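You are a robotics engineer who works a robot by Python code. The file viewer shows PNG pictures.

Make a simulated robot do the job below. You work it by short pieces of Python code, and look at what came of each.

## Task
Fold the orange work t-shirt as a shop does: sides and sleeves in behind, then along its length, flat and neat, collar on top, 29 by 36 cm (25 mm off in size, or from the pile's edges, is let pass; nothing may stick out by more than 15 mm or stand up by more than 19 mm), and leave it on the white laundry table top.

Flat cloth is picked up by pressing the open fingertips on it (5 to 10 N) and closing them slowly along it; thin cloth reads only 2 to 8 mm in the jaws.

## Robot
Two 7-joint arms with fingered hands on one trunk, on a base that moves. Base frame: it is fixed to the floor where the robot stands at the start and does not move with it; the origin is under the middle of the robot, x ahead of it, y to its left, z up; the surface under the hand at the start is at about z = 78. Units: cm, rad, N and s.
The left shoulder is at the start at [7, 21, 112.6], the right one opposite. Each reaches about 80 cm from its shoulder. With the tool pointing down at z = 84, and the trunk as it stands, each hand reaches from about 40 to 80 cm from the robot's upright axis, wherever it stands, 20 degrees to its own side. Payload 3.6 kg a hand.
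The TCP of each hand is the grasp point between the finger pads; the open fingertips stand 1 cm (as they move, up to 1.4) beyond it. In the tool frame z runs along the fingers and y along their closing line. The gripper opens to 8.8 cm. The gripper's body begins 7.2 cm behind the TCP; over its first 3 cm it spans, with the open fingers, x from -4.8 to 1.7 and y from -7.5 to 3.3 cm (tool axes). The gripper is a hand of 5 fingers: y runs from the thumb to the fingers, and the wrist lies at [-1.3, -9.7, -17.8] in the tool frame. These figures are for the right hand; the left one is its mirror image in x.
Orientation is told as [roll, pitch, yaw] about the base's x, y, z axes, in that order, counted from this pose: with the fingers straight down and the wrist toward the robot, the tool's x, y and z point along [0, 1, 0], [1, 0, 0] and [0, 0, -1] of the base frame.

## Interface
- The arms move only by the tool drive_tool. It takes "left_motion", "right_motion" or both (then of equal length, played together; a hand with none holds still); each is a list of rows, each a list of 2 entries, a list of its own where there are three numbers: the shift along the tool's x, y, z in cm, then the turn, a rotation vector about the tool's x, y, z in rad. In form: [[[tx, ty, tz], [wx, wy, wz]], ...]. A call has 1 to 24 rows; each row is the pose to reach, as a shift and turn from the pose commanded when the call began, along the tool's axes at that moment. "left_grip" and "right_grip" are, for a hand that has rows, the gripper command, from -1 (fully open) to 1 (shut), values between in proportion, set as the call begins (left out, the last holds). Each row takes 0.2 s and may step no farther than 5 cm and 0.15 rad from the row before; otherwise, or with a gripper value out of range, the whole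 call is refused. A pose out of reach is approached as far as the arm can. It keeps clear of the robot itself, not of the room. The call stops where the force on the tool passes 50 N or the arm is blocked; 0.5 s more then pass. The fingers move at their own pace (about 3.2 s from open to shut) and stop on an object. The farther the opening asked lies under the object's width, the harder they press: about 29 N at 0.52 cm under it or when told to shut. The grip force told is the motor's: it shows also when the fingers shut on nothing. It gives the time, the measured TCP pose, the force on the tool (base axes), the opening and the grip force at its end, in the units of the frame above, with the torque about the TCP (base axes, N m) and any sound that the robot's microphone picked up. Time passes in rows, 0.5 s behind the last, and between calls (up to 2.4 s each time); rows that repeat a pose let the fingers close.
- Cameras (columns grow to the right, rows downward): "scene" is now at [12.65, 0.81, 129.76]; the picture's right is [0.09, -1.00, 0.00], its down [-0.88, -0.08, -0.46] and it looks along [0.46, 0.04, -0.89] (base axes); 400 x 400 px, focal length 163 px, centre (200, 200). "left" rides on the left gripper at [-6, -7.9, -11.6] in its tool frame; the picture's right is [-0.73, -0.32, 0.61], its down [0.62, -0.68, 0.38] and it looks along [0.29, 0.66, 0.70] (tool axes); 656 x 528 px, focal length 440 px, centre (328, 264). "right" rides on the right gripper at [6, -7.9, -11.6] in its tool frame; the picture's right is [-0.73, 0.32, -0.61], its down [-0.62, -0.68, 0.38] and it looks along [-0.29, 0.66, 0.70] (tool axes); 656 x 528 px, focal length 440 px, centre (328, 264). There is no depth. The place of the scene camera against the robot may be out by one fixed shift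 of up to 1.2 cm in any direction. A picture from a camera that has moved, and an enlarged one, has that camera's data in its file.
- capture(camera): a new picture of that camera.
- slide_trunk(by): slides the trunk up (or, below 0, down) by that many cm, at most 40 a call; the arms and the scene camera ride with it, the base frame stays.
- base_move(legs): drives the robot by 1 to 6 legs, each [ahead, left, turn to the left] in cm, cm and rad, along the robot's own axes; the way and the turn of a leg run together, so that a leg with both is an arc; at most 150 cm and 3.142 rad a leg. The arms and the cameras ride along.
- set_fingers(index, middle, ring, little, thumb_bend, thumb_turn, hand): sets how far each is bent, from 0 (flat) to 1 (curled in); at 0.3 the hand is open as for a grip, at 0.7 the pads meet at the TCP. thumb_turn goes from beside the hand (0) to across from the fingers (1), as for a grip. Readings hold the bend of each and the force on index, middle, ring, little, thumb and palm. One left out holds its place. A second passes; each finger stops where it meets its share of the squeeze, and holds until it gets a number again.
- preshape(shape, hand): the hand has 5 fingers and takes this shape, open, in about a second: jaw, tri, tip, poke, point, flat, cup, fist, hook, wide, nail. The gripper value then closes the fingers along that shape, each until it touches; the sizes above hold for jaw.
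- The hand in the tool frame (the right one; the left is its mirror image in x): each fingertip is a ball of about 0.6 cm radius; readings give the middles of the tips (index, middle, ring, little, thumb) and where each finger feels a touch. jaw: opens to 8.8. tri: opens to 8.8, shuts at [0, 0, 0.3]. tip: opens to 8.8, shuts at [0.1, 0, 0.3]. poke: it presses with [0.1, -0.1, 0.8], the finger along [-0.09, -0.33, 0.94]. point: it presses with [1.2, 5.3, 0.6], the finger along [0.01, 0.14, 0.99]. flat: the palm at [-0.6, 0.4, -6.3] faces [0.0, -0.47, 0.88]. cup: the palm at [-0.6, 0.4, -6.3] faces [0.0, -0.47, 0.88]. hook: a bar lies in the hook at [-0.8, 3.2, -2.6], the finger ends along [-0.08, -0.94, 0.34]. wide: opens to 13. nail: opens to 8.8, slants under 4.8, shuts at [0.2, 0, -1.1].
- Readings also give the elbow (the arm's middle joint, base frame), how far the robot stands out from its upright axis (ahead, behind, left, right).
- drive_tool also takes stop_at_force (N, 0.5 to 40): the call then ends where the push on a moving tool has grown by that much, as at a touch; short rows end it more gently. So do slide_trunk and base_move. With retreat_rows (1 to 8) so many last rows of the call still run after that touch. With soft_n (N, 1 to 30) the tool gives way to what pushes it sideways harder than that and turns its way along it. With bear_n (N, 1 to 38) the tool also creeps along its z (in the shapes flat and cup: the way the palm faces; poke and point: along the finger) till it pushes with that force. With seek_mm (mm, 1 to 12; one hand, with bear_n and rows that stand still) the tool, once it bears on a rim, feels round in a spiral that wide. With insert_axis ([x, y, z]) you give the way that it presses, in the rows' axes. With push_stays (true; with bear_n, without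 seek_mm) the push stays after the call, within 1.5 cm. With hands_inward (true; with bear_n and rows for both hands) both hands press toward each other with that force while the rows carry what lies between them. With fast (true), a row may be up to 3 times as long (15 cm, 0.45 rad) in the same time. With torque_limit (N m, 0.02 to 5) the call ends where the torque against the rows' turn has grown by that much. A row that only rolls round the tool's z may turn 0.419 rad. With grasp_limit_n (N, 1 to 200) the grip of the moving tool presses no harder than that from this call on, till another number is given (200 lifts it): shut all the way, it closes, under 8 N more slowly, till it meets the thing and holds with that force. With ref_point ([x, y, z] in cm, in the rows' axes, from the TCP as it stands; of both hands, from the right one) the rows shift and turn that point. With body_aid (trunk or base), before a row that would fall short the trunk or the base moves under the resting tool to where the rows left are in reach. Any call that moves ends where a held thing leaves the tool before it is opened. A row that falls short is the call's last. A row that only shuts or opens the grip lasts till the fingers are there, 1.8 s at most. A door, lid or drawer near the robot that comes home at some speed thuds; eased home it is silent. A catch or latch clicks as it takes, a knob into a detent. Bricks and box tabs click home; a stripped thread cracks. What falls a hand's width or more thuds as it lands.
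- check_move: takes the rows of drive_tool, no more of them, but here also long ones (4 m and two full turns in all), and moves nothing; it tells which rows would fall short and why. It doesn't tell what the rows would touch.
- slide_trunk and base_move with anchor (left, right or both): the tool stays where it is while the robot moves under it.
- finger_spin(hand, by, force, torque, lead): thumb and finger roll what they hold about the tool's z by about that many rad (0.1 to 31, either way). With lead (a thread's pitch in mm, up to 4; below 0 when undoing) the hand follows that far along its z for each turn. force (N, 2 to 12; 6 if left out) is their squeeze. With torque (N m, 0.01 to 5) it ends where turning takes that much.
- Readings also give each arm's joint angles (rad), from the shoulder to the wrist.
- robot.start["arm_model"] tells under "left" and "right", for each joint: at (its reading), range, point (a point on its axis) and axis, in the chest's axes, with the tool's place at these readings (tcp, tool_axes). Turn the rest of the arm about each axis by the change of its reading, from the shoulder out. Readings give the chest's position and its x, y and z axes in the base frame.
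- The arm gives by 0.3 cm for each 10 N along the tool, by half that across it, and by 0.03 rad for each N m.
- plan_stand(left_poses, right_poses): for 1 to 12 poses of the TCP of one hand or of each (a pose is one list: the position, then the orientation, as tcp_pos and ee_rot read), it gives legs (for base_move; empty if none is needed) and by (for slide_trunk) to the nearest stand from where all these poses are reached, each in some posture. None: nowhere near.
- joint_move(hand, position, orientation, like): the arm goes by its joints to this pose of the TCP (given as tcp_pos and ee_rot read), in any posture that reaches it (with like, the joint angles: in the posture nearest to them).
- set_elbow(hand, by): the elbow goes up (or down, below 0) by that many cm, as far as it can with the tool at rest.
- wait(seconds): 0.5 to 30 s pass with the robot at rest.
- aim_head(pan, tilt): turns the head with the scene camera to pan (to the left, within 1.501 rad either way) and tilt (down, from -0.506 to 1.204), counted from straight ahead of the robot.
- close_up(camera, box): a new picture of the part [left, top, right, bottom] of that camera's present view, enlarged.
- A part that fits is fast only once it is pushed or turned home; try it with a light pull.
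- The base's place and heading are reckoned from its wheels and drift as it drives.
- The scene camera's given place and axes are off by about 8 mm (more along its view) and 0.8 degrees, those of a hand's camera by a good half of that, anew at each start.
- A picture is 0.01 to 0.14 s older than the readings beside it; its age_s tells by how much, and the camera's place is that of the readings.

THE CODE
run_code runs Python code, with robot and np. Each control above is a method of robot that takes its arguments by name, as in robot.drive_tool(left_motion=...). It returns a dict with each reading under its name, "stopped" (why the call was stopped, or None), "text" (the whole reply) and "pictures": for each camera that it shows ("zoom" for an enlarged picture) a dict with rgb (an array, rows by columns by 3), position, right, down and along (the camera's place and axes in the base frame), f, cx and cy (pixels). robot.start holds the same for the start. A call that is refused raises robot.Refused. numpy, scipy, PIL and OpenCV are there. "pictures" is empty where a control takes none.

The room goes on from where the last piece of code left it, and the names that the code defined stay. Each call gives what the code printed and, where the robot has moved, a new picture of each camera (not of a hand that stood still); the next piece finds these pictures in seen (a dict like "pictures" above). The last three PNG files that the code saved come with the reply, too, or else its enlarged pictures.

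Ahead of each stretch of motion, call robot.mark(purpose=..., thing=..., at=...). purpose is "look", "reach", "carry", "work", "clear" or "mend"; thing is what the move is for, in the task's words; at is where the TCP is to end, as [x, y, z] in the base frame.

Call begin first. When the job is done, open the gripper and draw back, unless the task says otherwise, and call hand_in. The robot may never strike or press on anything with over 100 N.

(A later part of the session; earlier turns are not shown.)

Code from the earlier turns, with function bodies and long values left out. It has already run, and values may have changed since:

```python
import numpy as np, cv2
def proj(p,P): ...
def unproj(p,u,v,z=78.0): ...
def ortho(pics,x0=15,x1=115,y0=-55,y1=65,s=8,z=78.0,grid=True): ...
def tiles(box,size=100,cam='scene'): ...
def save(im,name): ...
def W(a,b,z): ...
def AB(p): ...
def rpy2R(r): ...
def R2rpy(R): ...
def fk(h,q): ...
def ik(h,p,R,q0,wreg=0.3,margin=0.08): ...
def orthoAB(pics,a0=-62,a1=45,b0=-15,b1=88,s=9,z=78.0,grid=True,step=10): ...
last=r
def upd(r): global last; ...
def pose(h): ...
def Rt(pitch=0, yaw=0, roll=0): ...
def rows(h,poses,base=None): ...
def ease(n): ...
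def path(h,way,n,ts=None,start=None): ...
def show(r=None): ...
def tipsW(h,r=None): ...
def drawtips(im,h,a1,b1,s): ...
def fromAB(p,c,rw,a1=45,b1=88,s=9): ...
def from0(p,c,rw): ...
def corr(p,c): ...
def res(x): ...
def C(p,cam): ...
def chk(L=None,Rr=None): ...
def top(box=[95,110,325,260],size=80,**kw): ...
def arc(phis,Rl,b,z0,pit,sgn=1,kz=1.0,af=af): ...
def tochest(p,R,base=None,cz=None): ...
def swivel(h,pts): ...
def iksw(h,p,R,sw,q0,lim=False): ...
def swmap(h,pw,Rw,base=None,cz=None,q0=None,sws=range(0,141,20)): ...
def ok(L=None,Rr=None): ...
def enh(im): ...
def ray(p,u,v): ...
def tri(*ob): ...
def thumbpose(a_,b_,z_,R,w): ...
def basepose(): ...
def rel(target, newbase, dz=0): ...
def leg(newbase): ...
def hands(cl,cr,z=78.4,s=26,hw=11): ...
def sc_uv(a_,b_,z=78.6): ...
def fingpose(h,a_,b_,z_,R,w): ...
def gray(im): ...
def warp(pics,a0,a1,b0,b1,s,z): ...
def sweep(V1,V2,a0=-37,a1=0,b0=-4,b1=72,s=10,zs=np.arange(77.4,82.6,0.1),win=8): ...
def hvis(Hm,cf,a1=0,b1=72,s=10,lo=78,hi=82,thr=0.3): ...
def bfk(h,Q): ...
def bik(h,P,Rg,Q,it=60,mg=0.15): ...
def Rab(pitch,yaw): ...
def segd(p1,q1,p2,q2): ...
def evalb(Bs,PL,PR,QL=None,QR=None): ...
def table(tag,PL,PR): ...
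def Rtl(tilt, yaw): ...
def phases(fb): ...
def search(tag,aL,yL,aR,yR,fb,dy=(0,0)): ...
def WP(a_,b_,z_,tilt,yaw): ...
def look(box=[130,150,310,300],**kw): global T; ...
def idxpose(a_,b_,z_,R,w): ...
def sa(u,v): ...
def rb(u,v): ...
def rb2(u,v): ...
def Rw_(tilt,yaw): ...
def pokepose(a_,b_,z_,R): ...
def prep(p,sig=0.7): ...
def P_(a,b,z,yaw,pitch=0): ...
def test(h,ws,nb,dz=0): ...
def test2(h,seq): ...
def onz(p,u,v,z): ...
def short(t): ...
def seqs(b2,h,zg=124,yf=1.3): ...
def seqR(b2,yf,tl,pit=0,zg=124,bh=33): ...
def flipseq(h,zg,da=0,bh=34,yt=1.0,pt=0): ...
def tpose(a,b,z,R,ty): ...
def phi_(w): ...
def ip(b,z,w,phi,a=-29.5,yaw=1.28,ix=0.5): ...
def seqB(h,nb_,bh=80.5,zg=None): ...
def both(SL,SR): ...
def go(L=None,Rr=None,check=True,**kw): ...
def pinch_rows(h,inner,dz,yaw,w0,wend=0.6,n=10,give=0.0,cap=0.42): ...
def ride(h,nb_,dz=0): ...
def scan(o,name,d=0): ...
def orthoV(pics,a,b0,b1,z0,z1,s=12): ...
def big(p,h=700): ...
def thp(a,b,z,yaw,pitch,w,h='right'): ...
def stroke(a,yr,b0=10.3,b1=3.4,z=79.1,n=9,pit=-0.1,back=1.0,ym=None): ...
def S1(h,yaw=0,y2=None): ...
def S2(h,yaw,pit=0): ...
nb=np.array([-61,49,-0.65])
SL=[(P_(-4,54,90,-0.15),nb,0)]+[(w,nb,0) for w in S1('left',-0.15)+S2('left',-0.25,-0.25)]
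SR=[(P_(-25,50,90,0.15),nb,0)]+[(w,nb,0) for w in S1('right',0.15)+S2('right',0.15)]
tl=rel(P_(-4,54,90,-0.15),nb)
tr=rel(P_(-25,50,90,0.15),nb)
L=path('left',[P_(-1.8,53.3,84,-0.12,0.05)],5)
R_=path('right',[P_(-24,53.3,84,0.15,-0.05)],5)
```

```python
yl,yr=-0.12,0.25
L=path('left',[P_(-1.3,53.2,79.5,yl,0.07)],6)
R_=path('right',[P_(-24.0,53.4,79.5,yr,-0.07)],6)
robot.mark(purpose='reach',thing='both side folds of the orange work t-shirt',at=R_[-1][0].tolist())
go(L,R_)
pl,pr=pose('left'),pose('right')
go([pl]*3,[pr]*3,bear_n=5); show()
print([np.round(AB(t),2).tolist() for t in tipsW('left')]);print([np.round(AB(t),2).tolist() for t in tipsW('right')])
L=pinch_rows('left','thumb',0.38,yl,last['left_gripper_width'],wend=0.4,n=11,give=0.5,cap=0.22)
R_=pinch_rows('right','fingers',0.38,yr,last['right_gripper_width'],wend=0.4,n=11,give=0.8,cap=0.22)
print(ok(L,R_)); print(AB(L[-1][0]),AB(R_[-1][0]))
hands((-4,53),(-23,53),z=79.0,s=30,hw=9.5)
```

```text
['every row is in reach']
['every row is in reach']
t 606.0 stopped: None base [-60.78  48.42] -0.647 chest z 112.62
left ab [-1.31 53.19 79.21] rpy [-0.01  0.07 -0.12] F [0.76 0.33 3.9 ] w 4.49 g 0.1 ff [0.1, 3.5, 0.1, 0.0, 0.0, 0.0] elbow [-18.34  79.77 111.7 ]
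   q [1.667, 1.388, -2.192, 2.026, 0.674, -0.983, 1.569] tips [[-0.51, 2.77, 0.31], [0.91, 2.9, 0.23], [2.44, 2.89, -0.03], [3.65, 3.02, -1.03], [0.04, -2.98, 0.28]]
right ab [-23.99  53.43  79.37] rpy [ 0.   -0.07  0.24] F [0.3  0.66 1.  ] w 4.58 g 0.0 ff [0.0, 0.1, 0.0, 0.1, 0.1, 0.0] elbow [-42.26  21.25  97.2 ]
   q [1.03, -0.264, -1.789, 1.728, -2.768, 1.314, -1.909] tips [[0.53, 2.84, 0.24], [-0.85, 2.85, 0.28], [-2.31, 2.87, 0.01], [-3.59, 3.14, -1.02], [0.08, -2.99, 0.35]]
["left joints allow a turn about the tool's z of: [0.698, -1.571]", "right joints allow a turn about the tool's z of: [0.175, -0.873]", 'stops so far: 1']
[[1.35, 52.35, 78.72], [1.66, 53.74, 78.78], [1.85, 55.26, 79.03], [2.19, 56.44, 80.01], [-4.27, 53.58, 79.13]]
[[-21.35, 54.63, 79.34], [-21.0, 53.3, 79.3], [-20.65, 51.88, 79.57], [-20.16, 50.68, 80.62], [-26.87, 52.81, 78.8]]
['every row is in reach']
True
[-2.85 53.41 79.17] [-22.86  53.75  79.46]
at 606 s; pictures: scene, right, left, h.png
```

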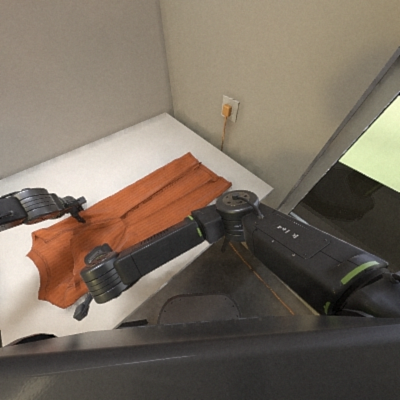

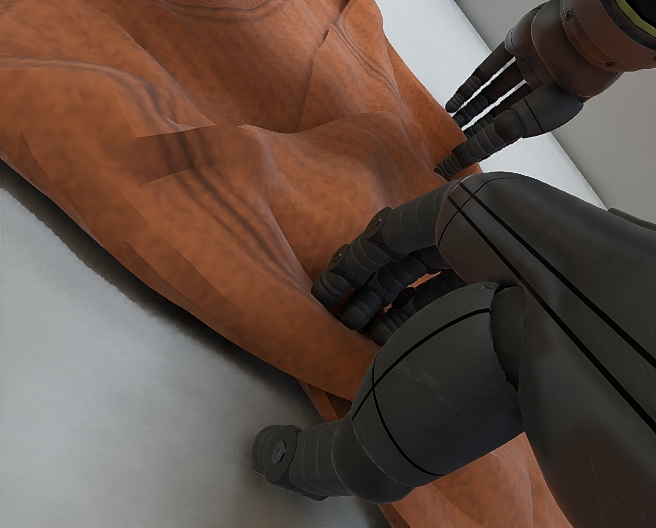

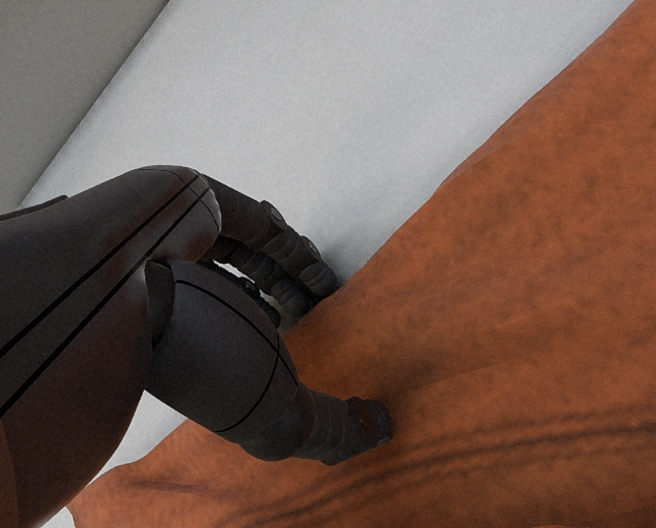

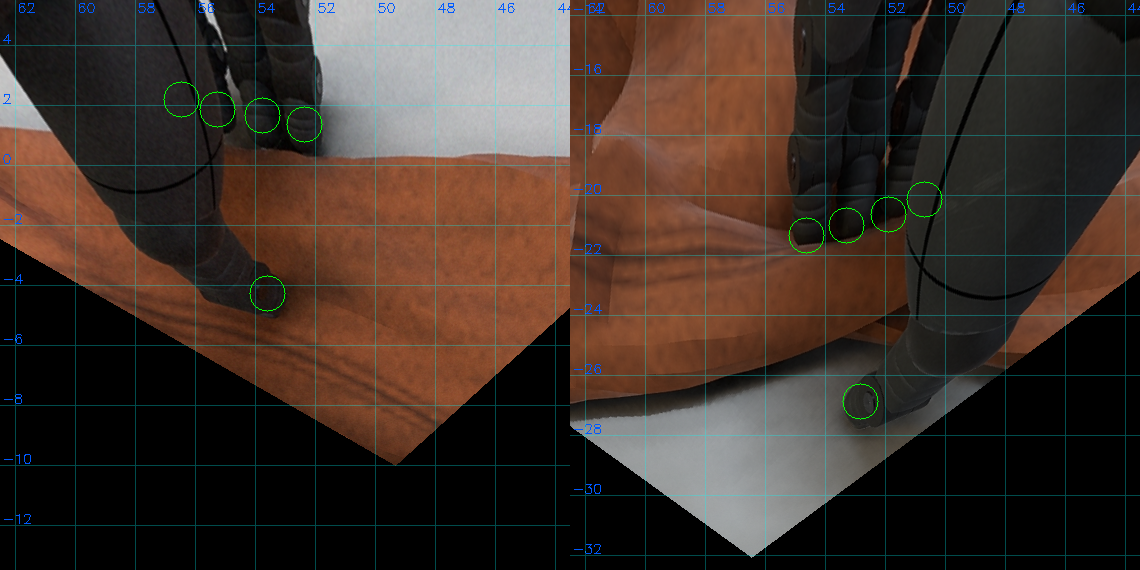

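```python
pr=pose('right'); go(None,[pr]*3,bear_n=5); show()
print([np.round(AB(t),2).tolist() for t in tipsW('right')])
L=pinch_rows('left','thumb',0.40,yl,last['left_gripper_width'],wend=0.4,n=11,give=0.5,cap=0.22)
R_=pinch_rows('right','fingers',0.45,yr,last['right_gripper_width'],wend=0.4,n=11,give=0.6,cap=0.25)
go(L,R_,left_grip=1,right_grip=1,grasp_limit_n=12); show()
print([np.round(AB(t),2).tolist() for t in tipsW('left')]);print([np.round(AB(t),2).tolist() for t in tipsW('right')])
hands((-4,53),(-23,53),z=79.0,s=30,hw=9.5)
```

```text
['every row is in reach']
t 609.4 stopped: None base [-60.78  48.42] -0.647 chest z 112.62
left ab [-1.27 53.16 79.24] rpy [-0.01  0.07 -0.12] F [1.   0.07 5.2 ] w 4.63 g 0.0 ff [0.1, 5.2, 0.0, 0.1, 0.0, 0.0] elbow [-18.34  79.77 111.7 ]
   q [1.667, 1.388, -2.192, 2.026, 0.67, -0.981, 1.571] tips [[-0.49, 2.92, 0.44], [1.04, 2.9, 0.37], [2.44, 2.89, -0.03], [3.65, 3.02, -1.03], [0.04, -2.98, 0.28]]
right ab [-23.97  53.45  79.21] rpy [ 0.   -0.07  0.24] F [0.1  0.02 4.9 ] w 4.59 g 0.0 ff [0.0, 0.1, 0.0, 0.1, 3.1, 0.1] elbow [-42.27  21.35  97.2 ]
   q [1.028, -0.265, -1.791, 1.721, -2.768, 1.311, -1.911] tips [[0.53, 2.84, 0.24], [-0.85, 2.85, 0.28], [-2.31, 2.87, 0.01], [-3.59, 3.14, -1.02], [-0.04, -2.98, 0.3]]
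["right joints allow a turn about the tool's z of: [0.175, -0.873]", 'stops so far: 1']
[[-21.33, 54.65, 79.18], [-20.98, 53.31, 79.14], [-20.63, 51.89, 79.4], [-20.14, 50.69, 80.45], [-26.82, 52.7, 78.69]]
['every row is in reach']
t 612.2 stopped: None base [-60.78  48.42] -0.647 chest z 112.54
left ab [-2.86 53.42 79.14] rpy [ 0.01  0.22 -0.11] F [ 0.26 -0.36  3.6 ] w 0.0 g 12.1 ff [1.1, 0.1, 0.0, 0.1, 0.0, 0.1] elbow [-18.21  79.59 111.6 ]
   q [1.634, 1.381, -2.108, 1.99, 0.909, -1.021, 1.408] tips [[-0.8, 0.26, 0.33], [1.13, 0.13, 0.51], [2.26, -0.03, 0.07], [3.6, -0.04, -0.98], [-0.11, -1.17, 0.32]]
right ab [-22.71  53.81  79.38] rpy [-0.   -0.25  0.26] F [-0.92  1.27  6.7 ] w 0.0 g 11.8 ff [0.0, 0.0, 0.1, 0.1, 2.9, 0.0] elbow [-39.45  21.41 103.4 ]
   q [1.285, -0.337, -2.021, 1.747, -2.864, 1.176, -1.511] tips [[0.52, 0.31, 0.46], [-1.01, 0.25, 0.43], [-2.45, -0.11, 0.15], [-3.49, 0.08, -1.03], [-0.01, -1.03, 0.42]]
["left joints allow a turn about the tool's z of: [2.269, -1.222]", "right joints allow a turn about the tool's z of: [0.175, -1.047]", 'stops so far: 1']
[[-2.77, 52.61, 78.76], [-2.71, 54.55, 78.62], [-2.65, 55.67, 79.09], [-2.27, 56.98, 80.12], [-4.07, 53.45, 79.09]]
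[[-22.44, 54.42, 79.01], [-22.12, 52.92, 79.03], [-22.16, 51.42, 79.21], [-22.0, 50.39, 80.4], [-23.57, 53.57, 78.72]]
at 612 s; pictures: scene, right, left, h.png
```

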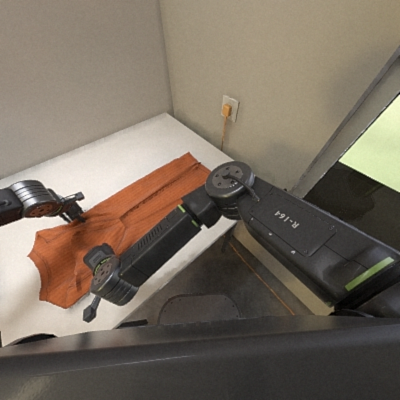

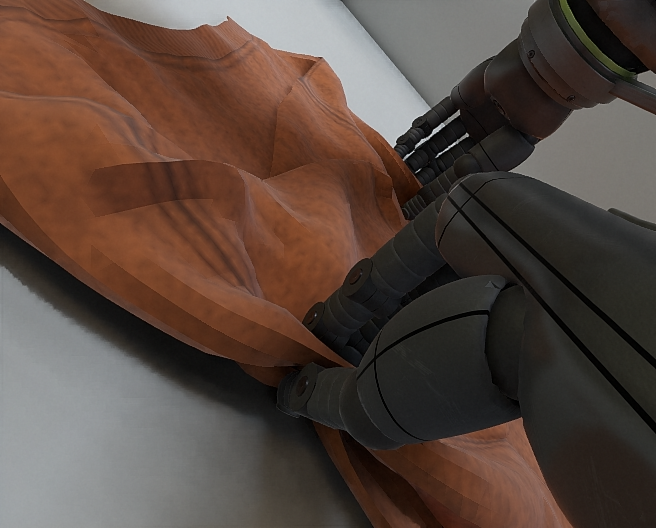

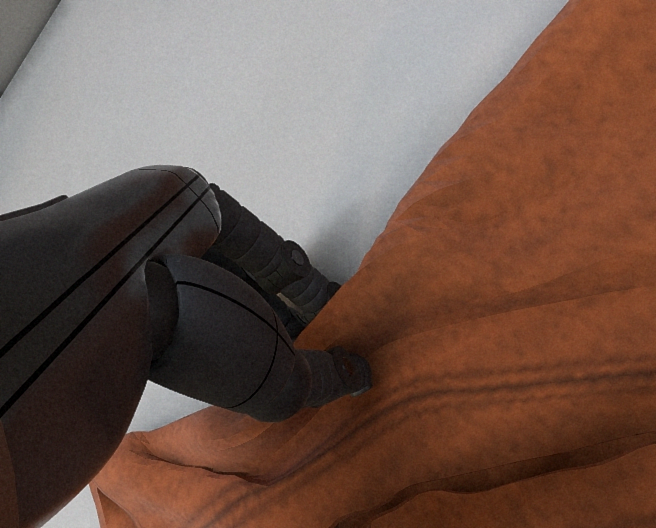

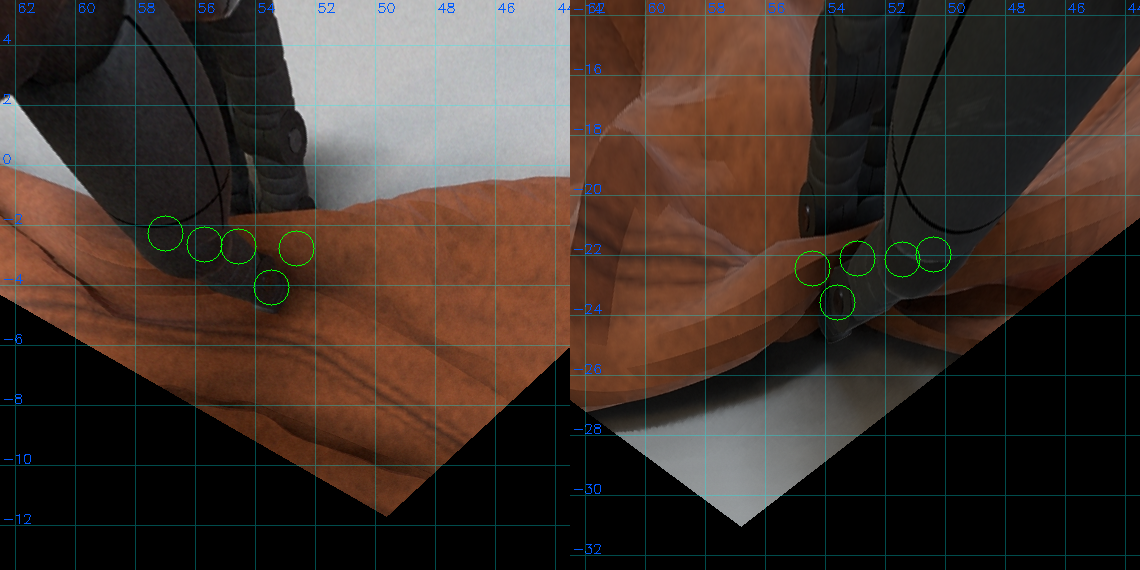

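```python
L=path('left',[P_(-2.5,53.8,85.5,-0.12,0.1)],8)
R_=path('right',[P_(-23.2,54,85.5,0.25,-0.1)],8)
robot.mark(purpose='work',thing='upper half of the orange work t-shirt',at=R_[-1][0].tolist())
go(L,R_); show()
zs=robot.close_up(camera='scene',box=[20,140,240,320])['pictures']['zoom']; save(big(zs,1000),'a.png')
look([20,140,250,320],a0=-36,a1=10,b0=-4,b1=78,s=13,z=79)
```

```text
['every row is in reach']
t 614.4 stopped: None base [-60.78  48.42] -0.647 chest z 112.62
left ab [-2.48 53.79 85.3 ] rpy [-0.    0.1  -0.12] F [ 0.13 -0.18 -1.3 ] w 0.0 g 12.0 ff [0.0, 0.0, 0.0, 0.0, 0.1, 0.0] elbow [-20.48  82.25 112.1 ]
   q [1.735, 1.503, -2.04, 2.143, 0.852, -1.15, 1.381] tips [[-0.33, 0.43, 0.34], [1.13, 0.13, 0.51], [2.3, -0.09, 0.08], [3.6, -0.04, -0.98], [0.0, -1.08, 0.29]]
right ab [-23.12  54.01  85.26] rpy [-0.   -0.1   0.25] F [-0.2   1.18  0.  ] w 0.0 g 11.4 ff [0.1, 0.1, 0.0, 0.0, 0.0, 0.0] elbow [-40.15  21.4  101.5 ]
   q [1.182, -0.309, -1.717, 1.785, -2.648, 1.375, -1.88] tips [[0.52, 0.31, 0.46], [-1.01, 0.25, 0.43], [-2.45, -0.11, 0.15], [-3.49, 0.08, -1.03], [-0.01, -1.03, 0.42]]
["left joints allow a turn about the tool's z of: [2.269, -0.349]", "right joints allow a turn about the tool's z of: [0.175, -0.873]", 'stops so far: 1']
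at 614 s; pictures: scene, right, left, a.png, o.png
```

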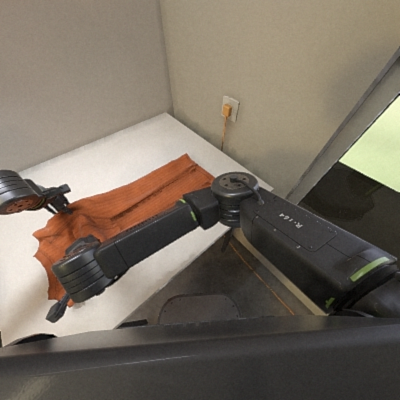

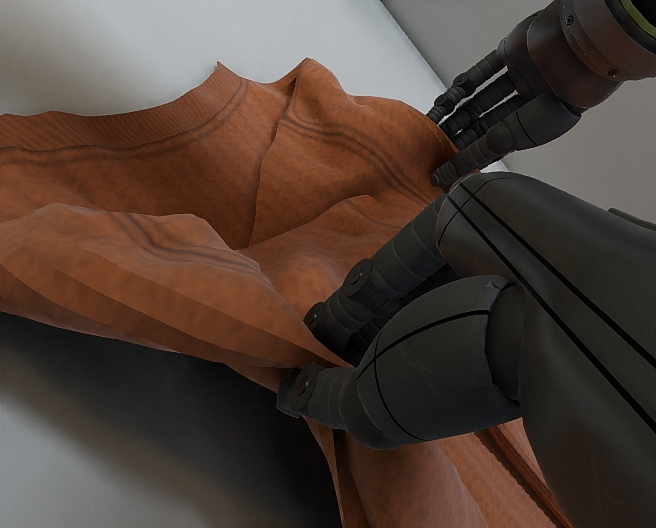

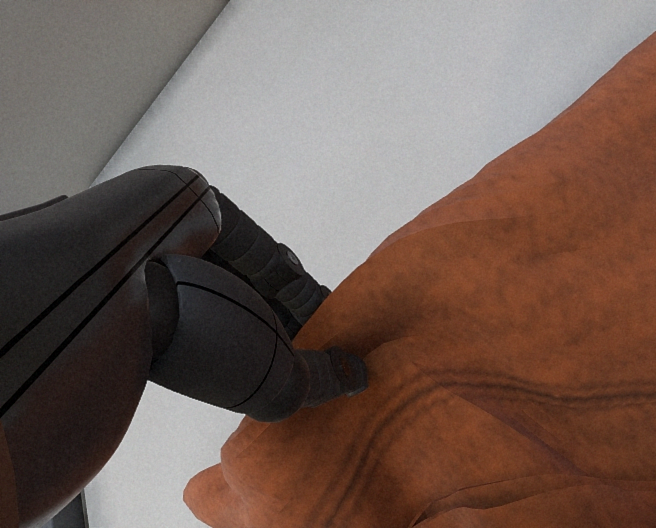

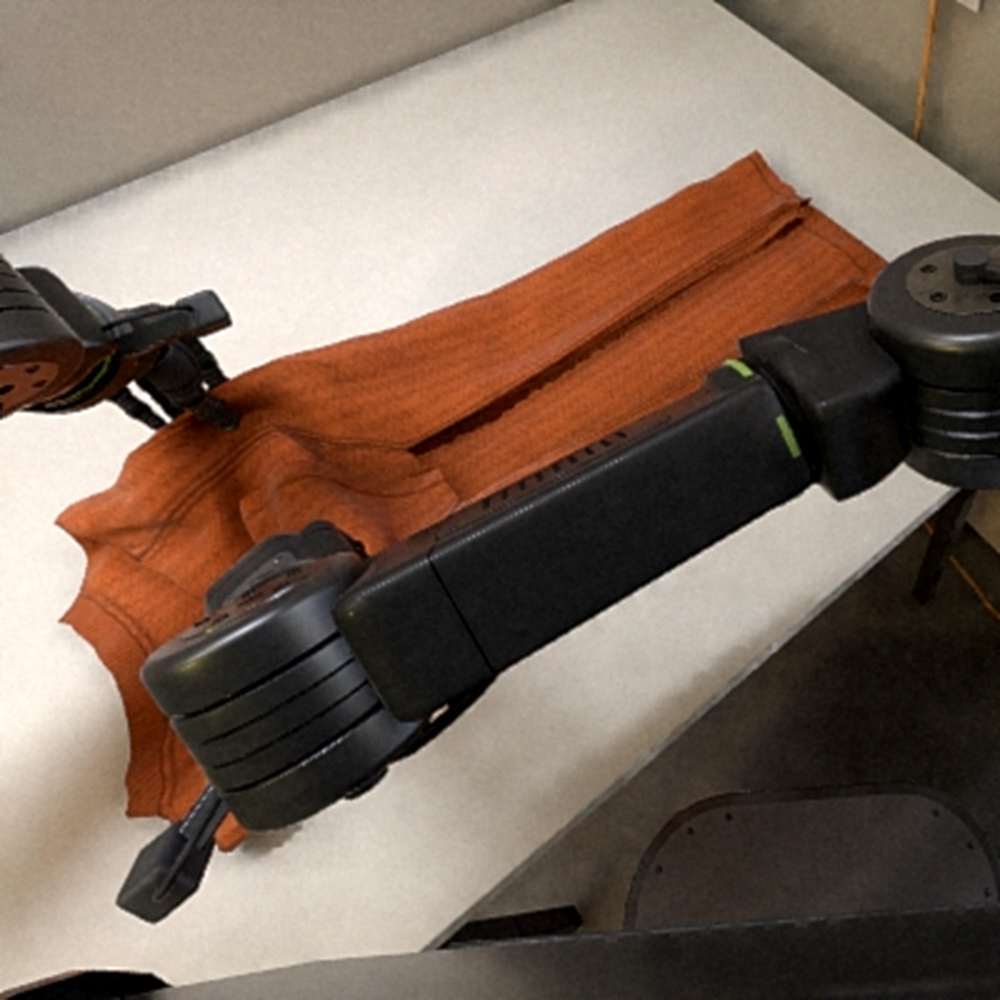

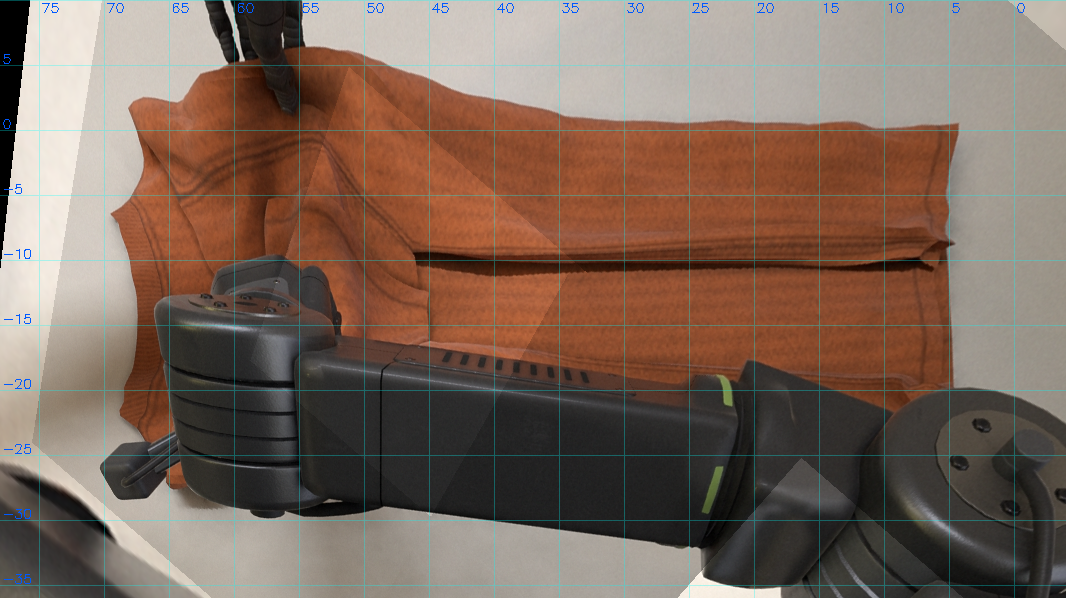

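```python
L=path('left',[P_(-1.4,52.3,88,-0.12,0.05)],5)
R_=path('right',[P_(-24.6,52.5,88,0.25,-0.05)],5)
go(L,R_); upd(robot.wait(seconds=0.5)); show()
zs=robot.close_up(camera='scene',box=[20,160,180,320])['pictures']['zoom']; save(big(zs,900),'a.png')
```

```text
['every row is in reach']
t 616.5 stopped: None base [-60.78  48.42] -0.647 chest z 112.57
left ab [-1.39 52.3  87.98] rpy [-0.    0.05 -0.12] F [-1.22  0.   -1.3 ] w 0.0 g 12.1 ff [0.0, 0.1, 0.1, 0.0, 0.1, 0.0] elbow [-19.87  81.64 112.5 ]
   q [1.768, 1.473, -1.995, 2.147, 0.864, -1.201, 1.384] tips [[-0.33, 0.43, 0.34], [1.13, 0.13, 0.51], [2.41, -0.16, 0.09], [3.6, -0.04, -0.98], [0.0, -1.08, 0.29]]
right ab [-24.58  52.44  87.97] rpy [-0.   -0.04  0.25] F [ 0.39  1.28 -0.3 ] w 0.0 g 12.3 ff [0.0, 0.0, 0.0, 0.0, 0.1, 0.0] elbow [-39.56  19.67 104.4 ]
   q [1.292, -0.276, -1.669, 1.871, -2.496, 1.415, -1.861] tips [[0.52, 0.31, 0.46], [-1.01, 0.25, 0.43], [-2.45, -0.11, 0.15], [-3.49, 0.08, -1.03], [-0.01, -1.03, 0.42]]
['stops so far: 1']
at 617 s; pictures: scene, right, left, a.png
```

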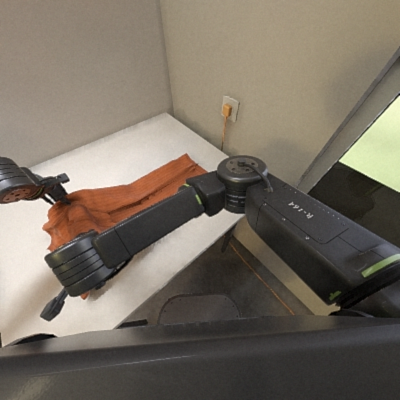

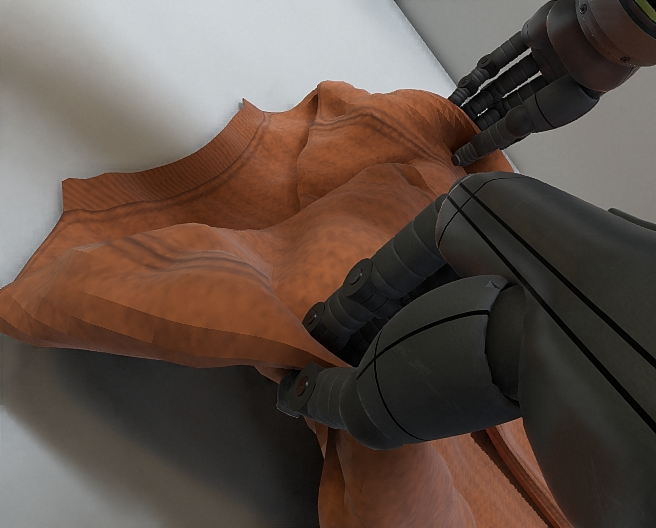

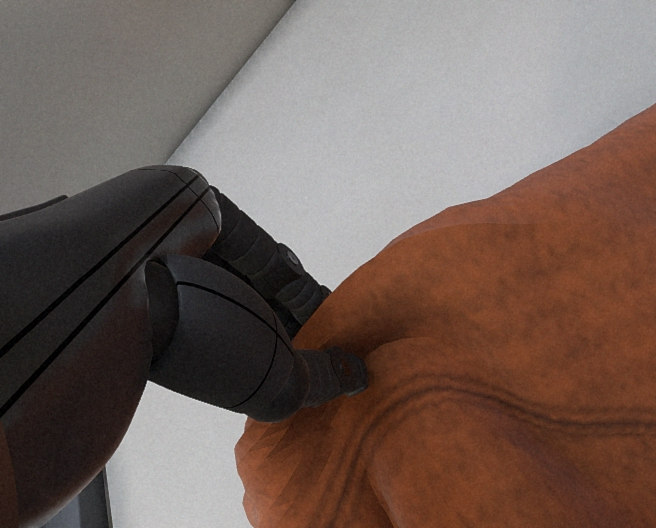

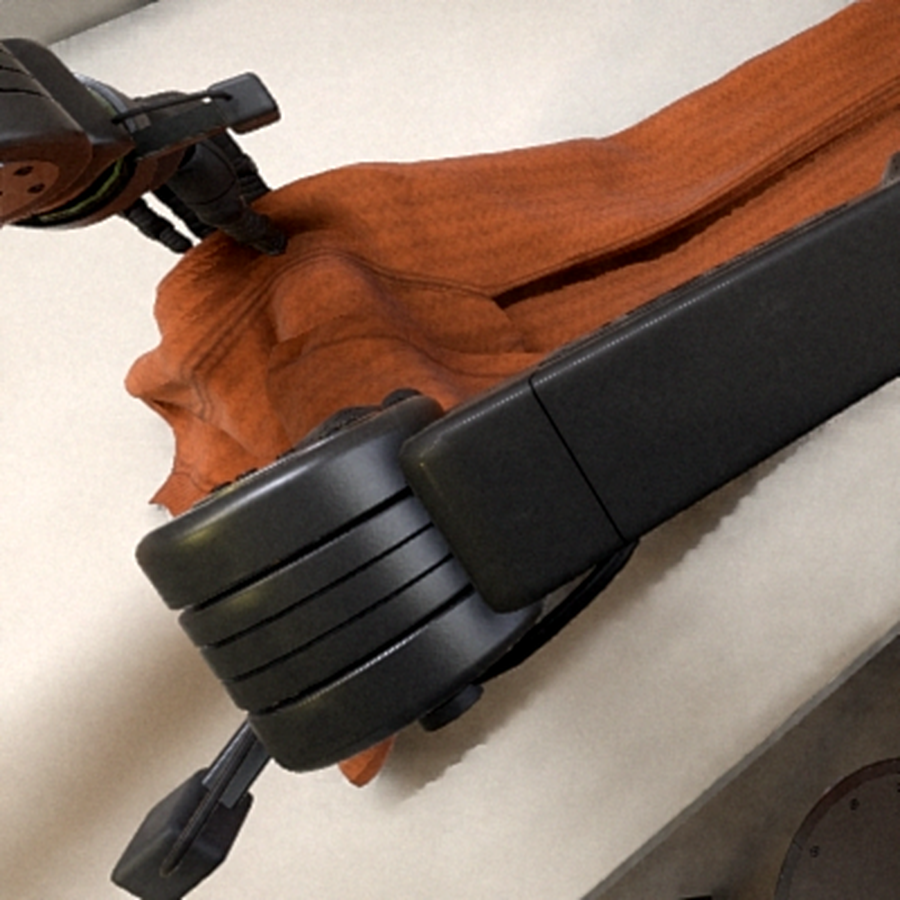

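```python
L=path('left',[P_(-1.7,47.5,91.5,-0.12,0.03),P_(-1.9,41,93.1,-0.12,0),P_(-2.1,36,92,-0.12,0)],12)
R_=path('right',[P_(-24.9,47.6,91.5,0.22,-0.03),P_(-25.1,41,93.1,0.18,0),P_(-25.3,36,92,0.15,0)],12)
robot.mark(purpose='work',thing='upper half of the orange work t-shirt',at=W(-25.4,28.5,84).tolist())
go(L,R_); show()
zs=robot.close_up(camera='scene',box=[60,130,240,310])['pictures']['zoom']; save(big(zs,1000),'a.png')
look([20,140,250,320],a0=-36,a1=10,b0=-4,b1=78,s=13,z=79)
```

```text
['every row is in reach']
t 619.5 stopped: None base [-60.78  48.42] -0.647 chest z 112.51
left ab [-2.14 36.03 91.98] rpy [ 0.    0.   -0.12] F [-0.84  0.16 -0.4 ] w 0.0 g 12.2 ff [0.0, 0.0, 0.0, 0.1, 0.0, 0.0] elbow [-13.07  66.35 118.7 ]
   q [1.936, 0.89, -2.114, 1.957, 1.012, -1.29, 1.723] tips [[-0.33, 0.43, 0.34], [1.13, 0.13, 0.51], [2.41, -0.16, 0.09], [3.6, -0.04, -0.98], [0.0, -1.08, 0.29]]
right ab [-25.32  36.06  91.94] rpy [ 0.   -0.    0.15] F [0.53 1.71 0.3 ] w 0.0 g 11.9 ff [0.1, 0.0, 0.0, 0.0, 0.0, 0.0] elbow [-45.65   6.9  116.4 ]
   q [1.717, 0.183, -1.782, 2.145, -2.204, 1.126, -1.773] tips [[0.52, 0.31, 0.46], [-1.01, 0.25, 0.43], [-2.45, -0.11, 0.15], [-3.49, 0.08, -1.03], [-0.1, -1.02, 0.44]]
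["left joints allow a turn about the tool's z of: [2.443, -1.047]", "right joints allow a turn about the tool's z of: [1.222, -0.698]", 'stops so far: 1']
at 620 s; pictures: scene, right, left, a.png, o.png
```

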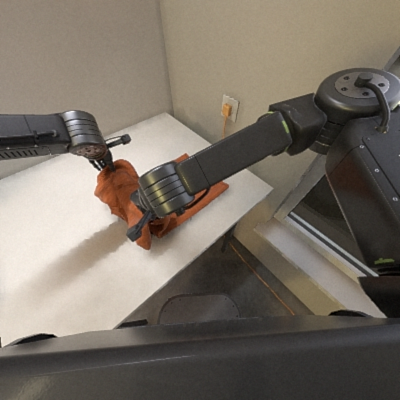

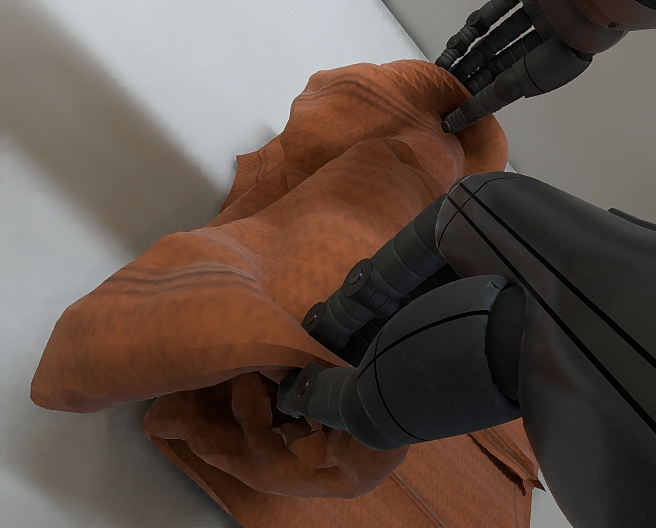

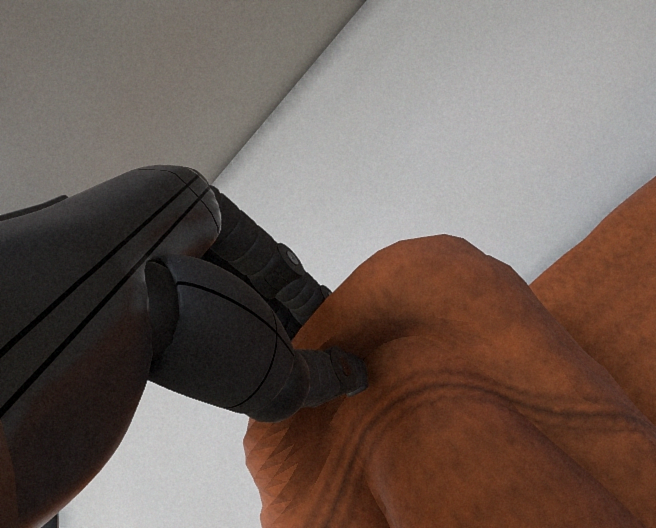

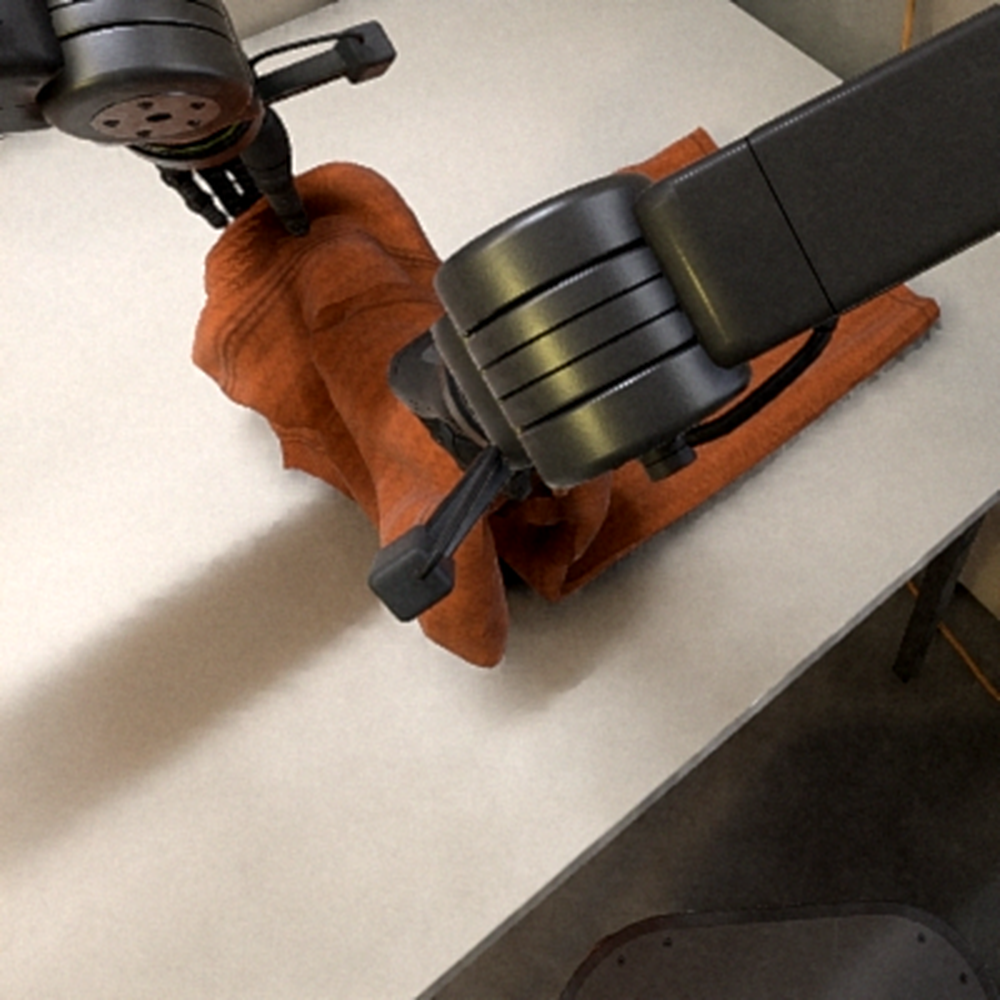

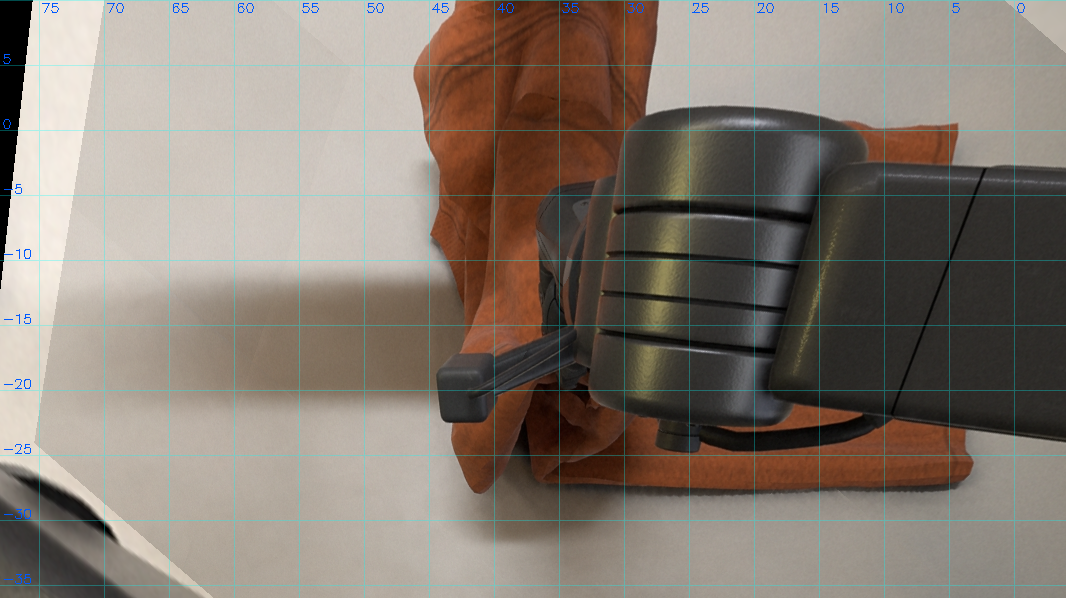

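```python
L=path('left',[WP(-2.1,40.5,91.8,0.3,-0.12),WP(-2.1,45,89.8,0.55,-0.12)],10)
R_=path('right',[WP(-25.3,40.5,91.8,0.3,0.15),WP(-25.3,45,89.8,0.55,0.15)],10)
robot.mark(purpose='mend',thing='upper half of the orange work t-shirt',at=R_[-1][0].tolist())
go(L,R_); show()
zs=robot.close_up(camera='scene',box=[50,140,230,320])['pictures']['zoom']; save(big(zs,1000),'a.png')
look([20,140,250,320],a0=-36,a1=10,b0=-4,b1=78,s=13,z=79)
```

```text
['every row is in reach']
t 622.3 stopped: None base [-60.78  48.42] -0.647 chest z 112.55
left ab [-2.08 45.05 89.74] rpy [ 0.54  0.06 -0.11] F [-1.55 -1.07 -0.6 ] w 0.0 g 12.2 ff [0.0, 0.0, 0.0, 0.1, 0.0, 0.0] elbow [-14.06  61.32 123.8 ]
   q [2.126, 0.667, -2.531, 1.923, 1.204, -1.414, 1.567] tips [[-0.33, 0.43, 0.34], [1.13, 0.13, 0.51], [2.41, -0.16, 0.09], [3.6, -0.04, -0.98], [0.13, -1.0, 0.31]]
right ab [-25.28  44.98  89.81] rpy [ 0.54 -0.08  0.13] F [-1.27  2.12  1.1 ] w 0.0 g 12.3 ff [0.0, 0.1, 0.0, 0.1, 0.0, 0.0] elbow [-46.52   6.65 106.  ]
   q [1.368, 0.206, -1.71, 2.096, -2.443, 0.815, -1.581] tips [[0.52, 0.31, 0.46], [-1.01, 0.25, 0.43], [-2.45, -0.11, 0.15], [-3.49, 0.08, -1.03], [-0.1, -1.02, 0.44]]
["left joints allow a turn about the tool's z of: [2.094, 0.0]", "right joints allow a turn about the tool's z of: [2.269, -2.443]", 'stops so far: 1']
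at 623 s; pictures: scene, right, left, a.png, o.png
```

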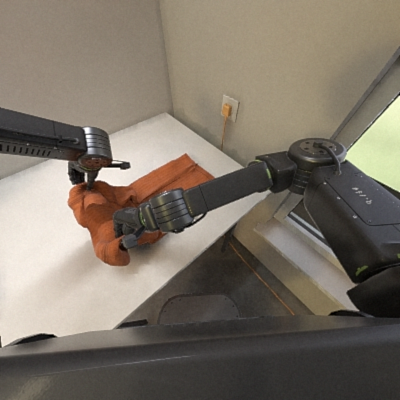

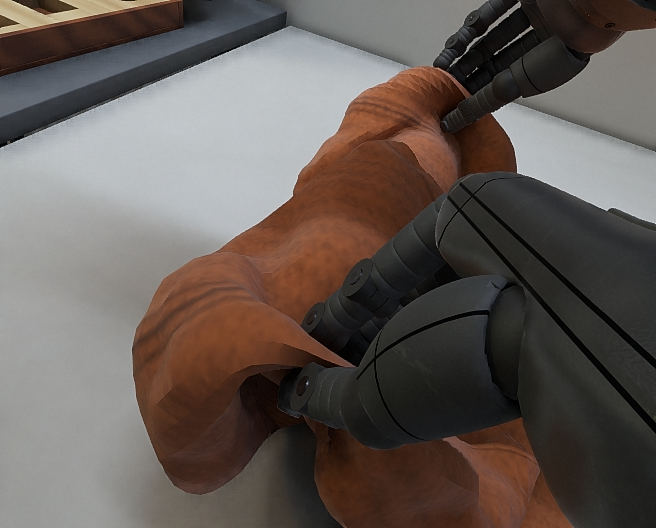

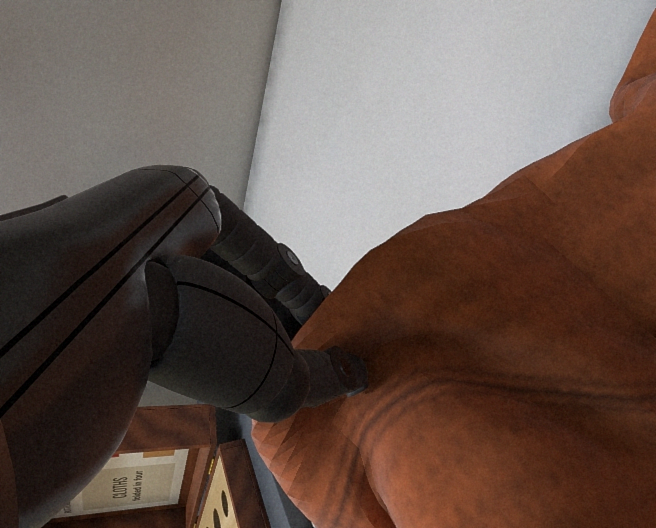

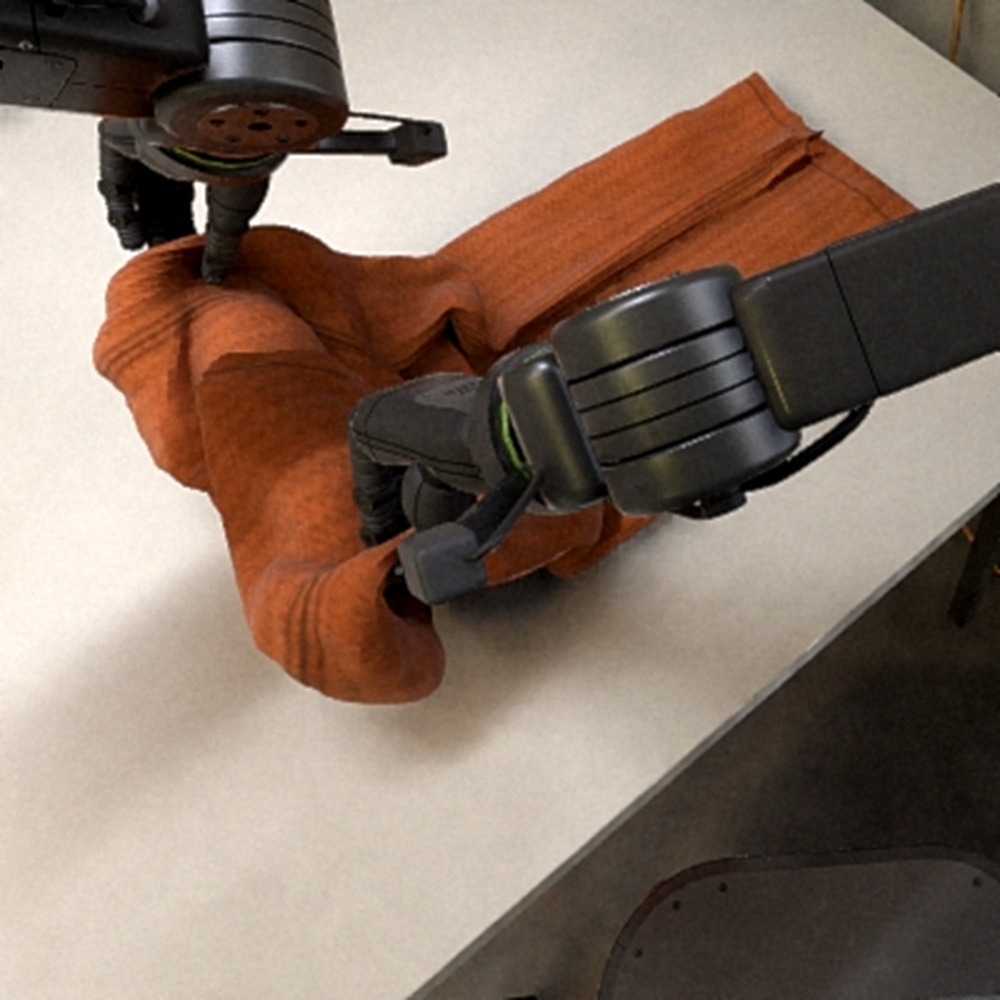

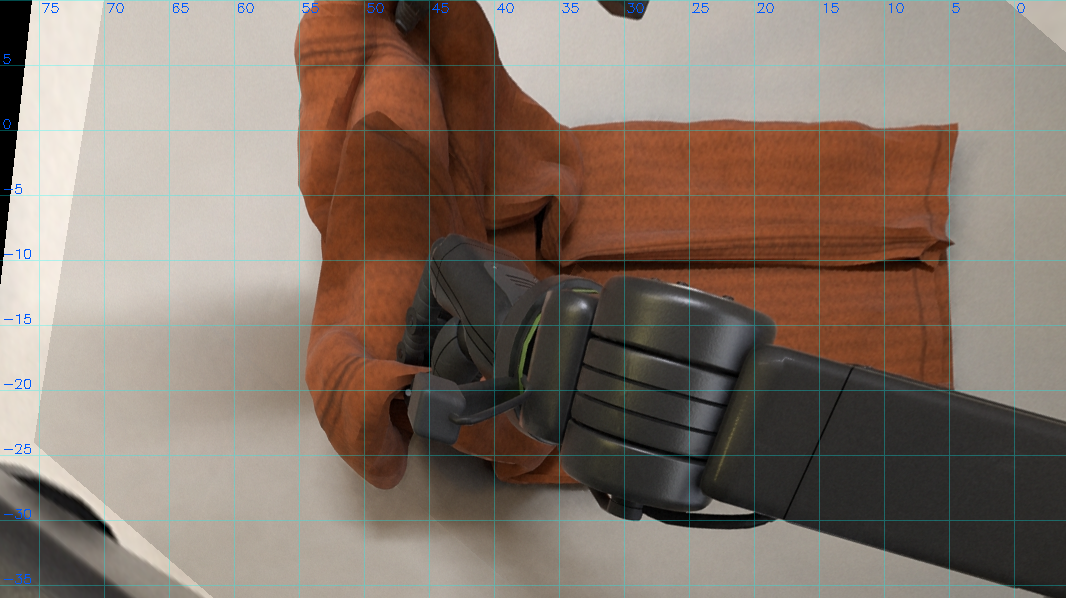

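```python
L=path('left',[WP(-2.1,39.5,90.2,0.58,-0.12),WP(-2.2,35,89,0.62,-0.12),WP(-2.2,32,86.8,0.65,-0.12)],11)
R_=path('right',[WP(-25.3,39.5,90.2,0.58,0.15),WP(-25.3,35,89,0.62,0.15),WP(-25.3,32,86.8,0.65,0.15)],11)
robot.mark(purpose='work',thing='upper half of the orange work t-shirt',at=R_[-1][0].tolist())
go(L,R_); show()
zs=robot.close_up(camera='scene',box=[70,130,240,300])['pictures']['zoom']; save(big(zs,1000),'a.png')
look([20,140,250,320],a0=-36,a1=10,b0=-4,b1=60,s=15,z=79)
```

```text
['every row is in reach']
t 626.4 stopped: None base [-60.78  48.42] -0.647 chest z 112.54
left ab [-2.19 31.9  86.82] rpy [ 0.64  0.07 -0.1 ] F [-1.28 -0.21 -0.6 ] w 0.0 g 12.3 ff [0.0, 0.0, 0.0, 0.0, 0.0, 0.1] elbow [-16.64  46.4  120.  ]
   q [1.894, 0.195, -2.475, 1.391, 1.466, -1.412, 1.445] tips [[-0.33, 0.43, 0.34], [1.13, 0.13, 0.51], [2.41, -0.16, 0.09], [3.6, -0.04, -0.98], [0.13, -1.0, 0.31]]
right ab [-25.37  31.99  86.75] rpy [ 0.64 -0.09  0.12] F [-2.25  2.57  1.1 ] w 0.0 g 12.1 ff [0.1, 0.1, 0.0, 0.1, 0.1, 0.0] elbow [-55.04  -0.04 108.6 ]
   q [1.459, 0.56, -1.892, 2.026, -2.131, 0.342, -1.965] tips [[0.52, 0.31, 0.46], [-0.99, 0.29, 0.46], [-2.45, -0.11, 0.15], [-3.49, 0.08, -1.03], [-0.1, -1.02, 0.44]]
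["left joints allow a turn about the tool's z of: [1.92, 0.0]", "right joints allow a turn about the tool's z of: [2.269, -1.92]", 'stops so far: 1']
at 627 s; pictures: scene, right, left, a.png, o.png
```

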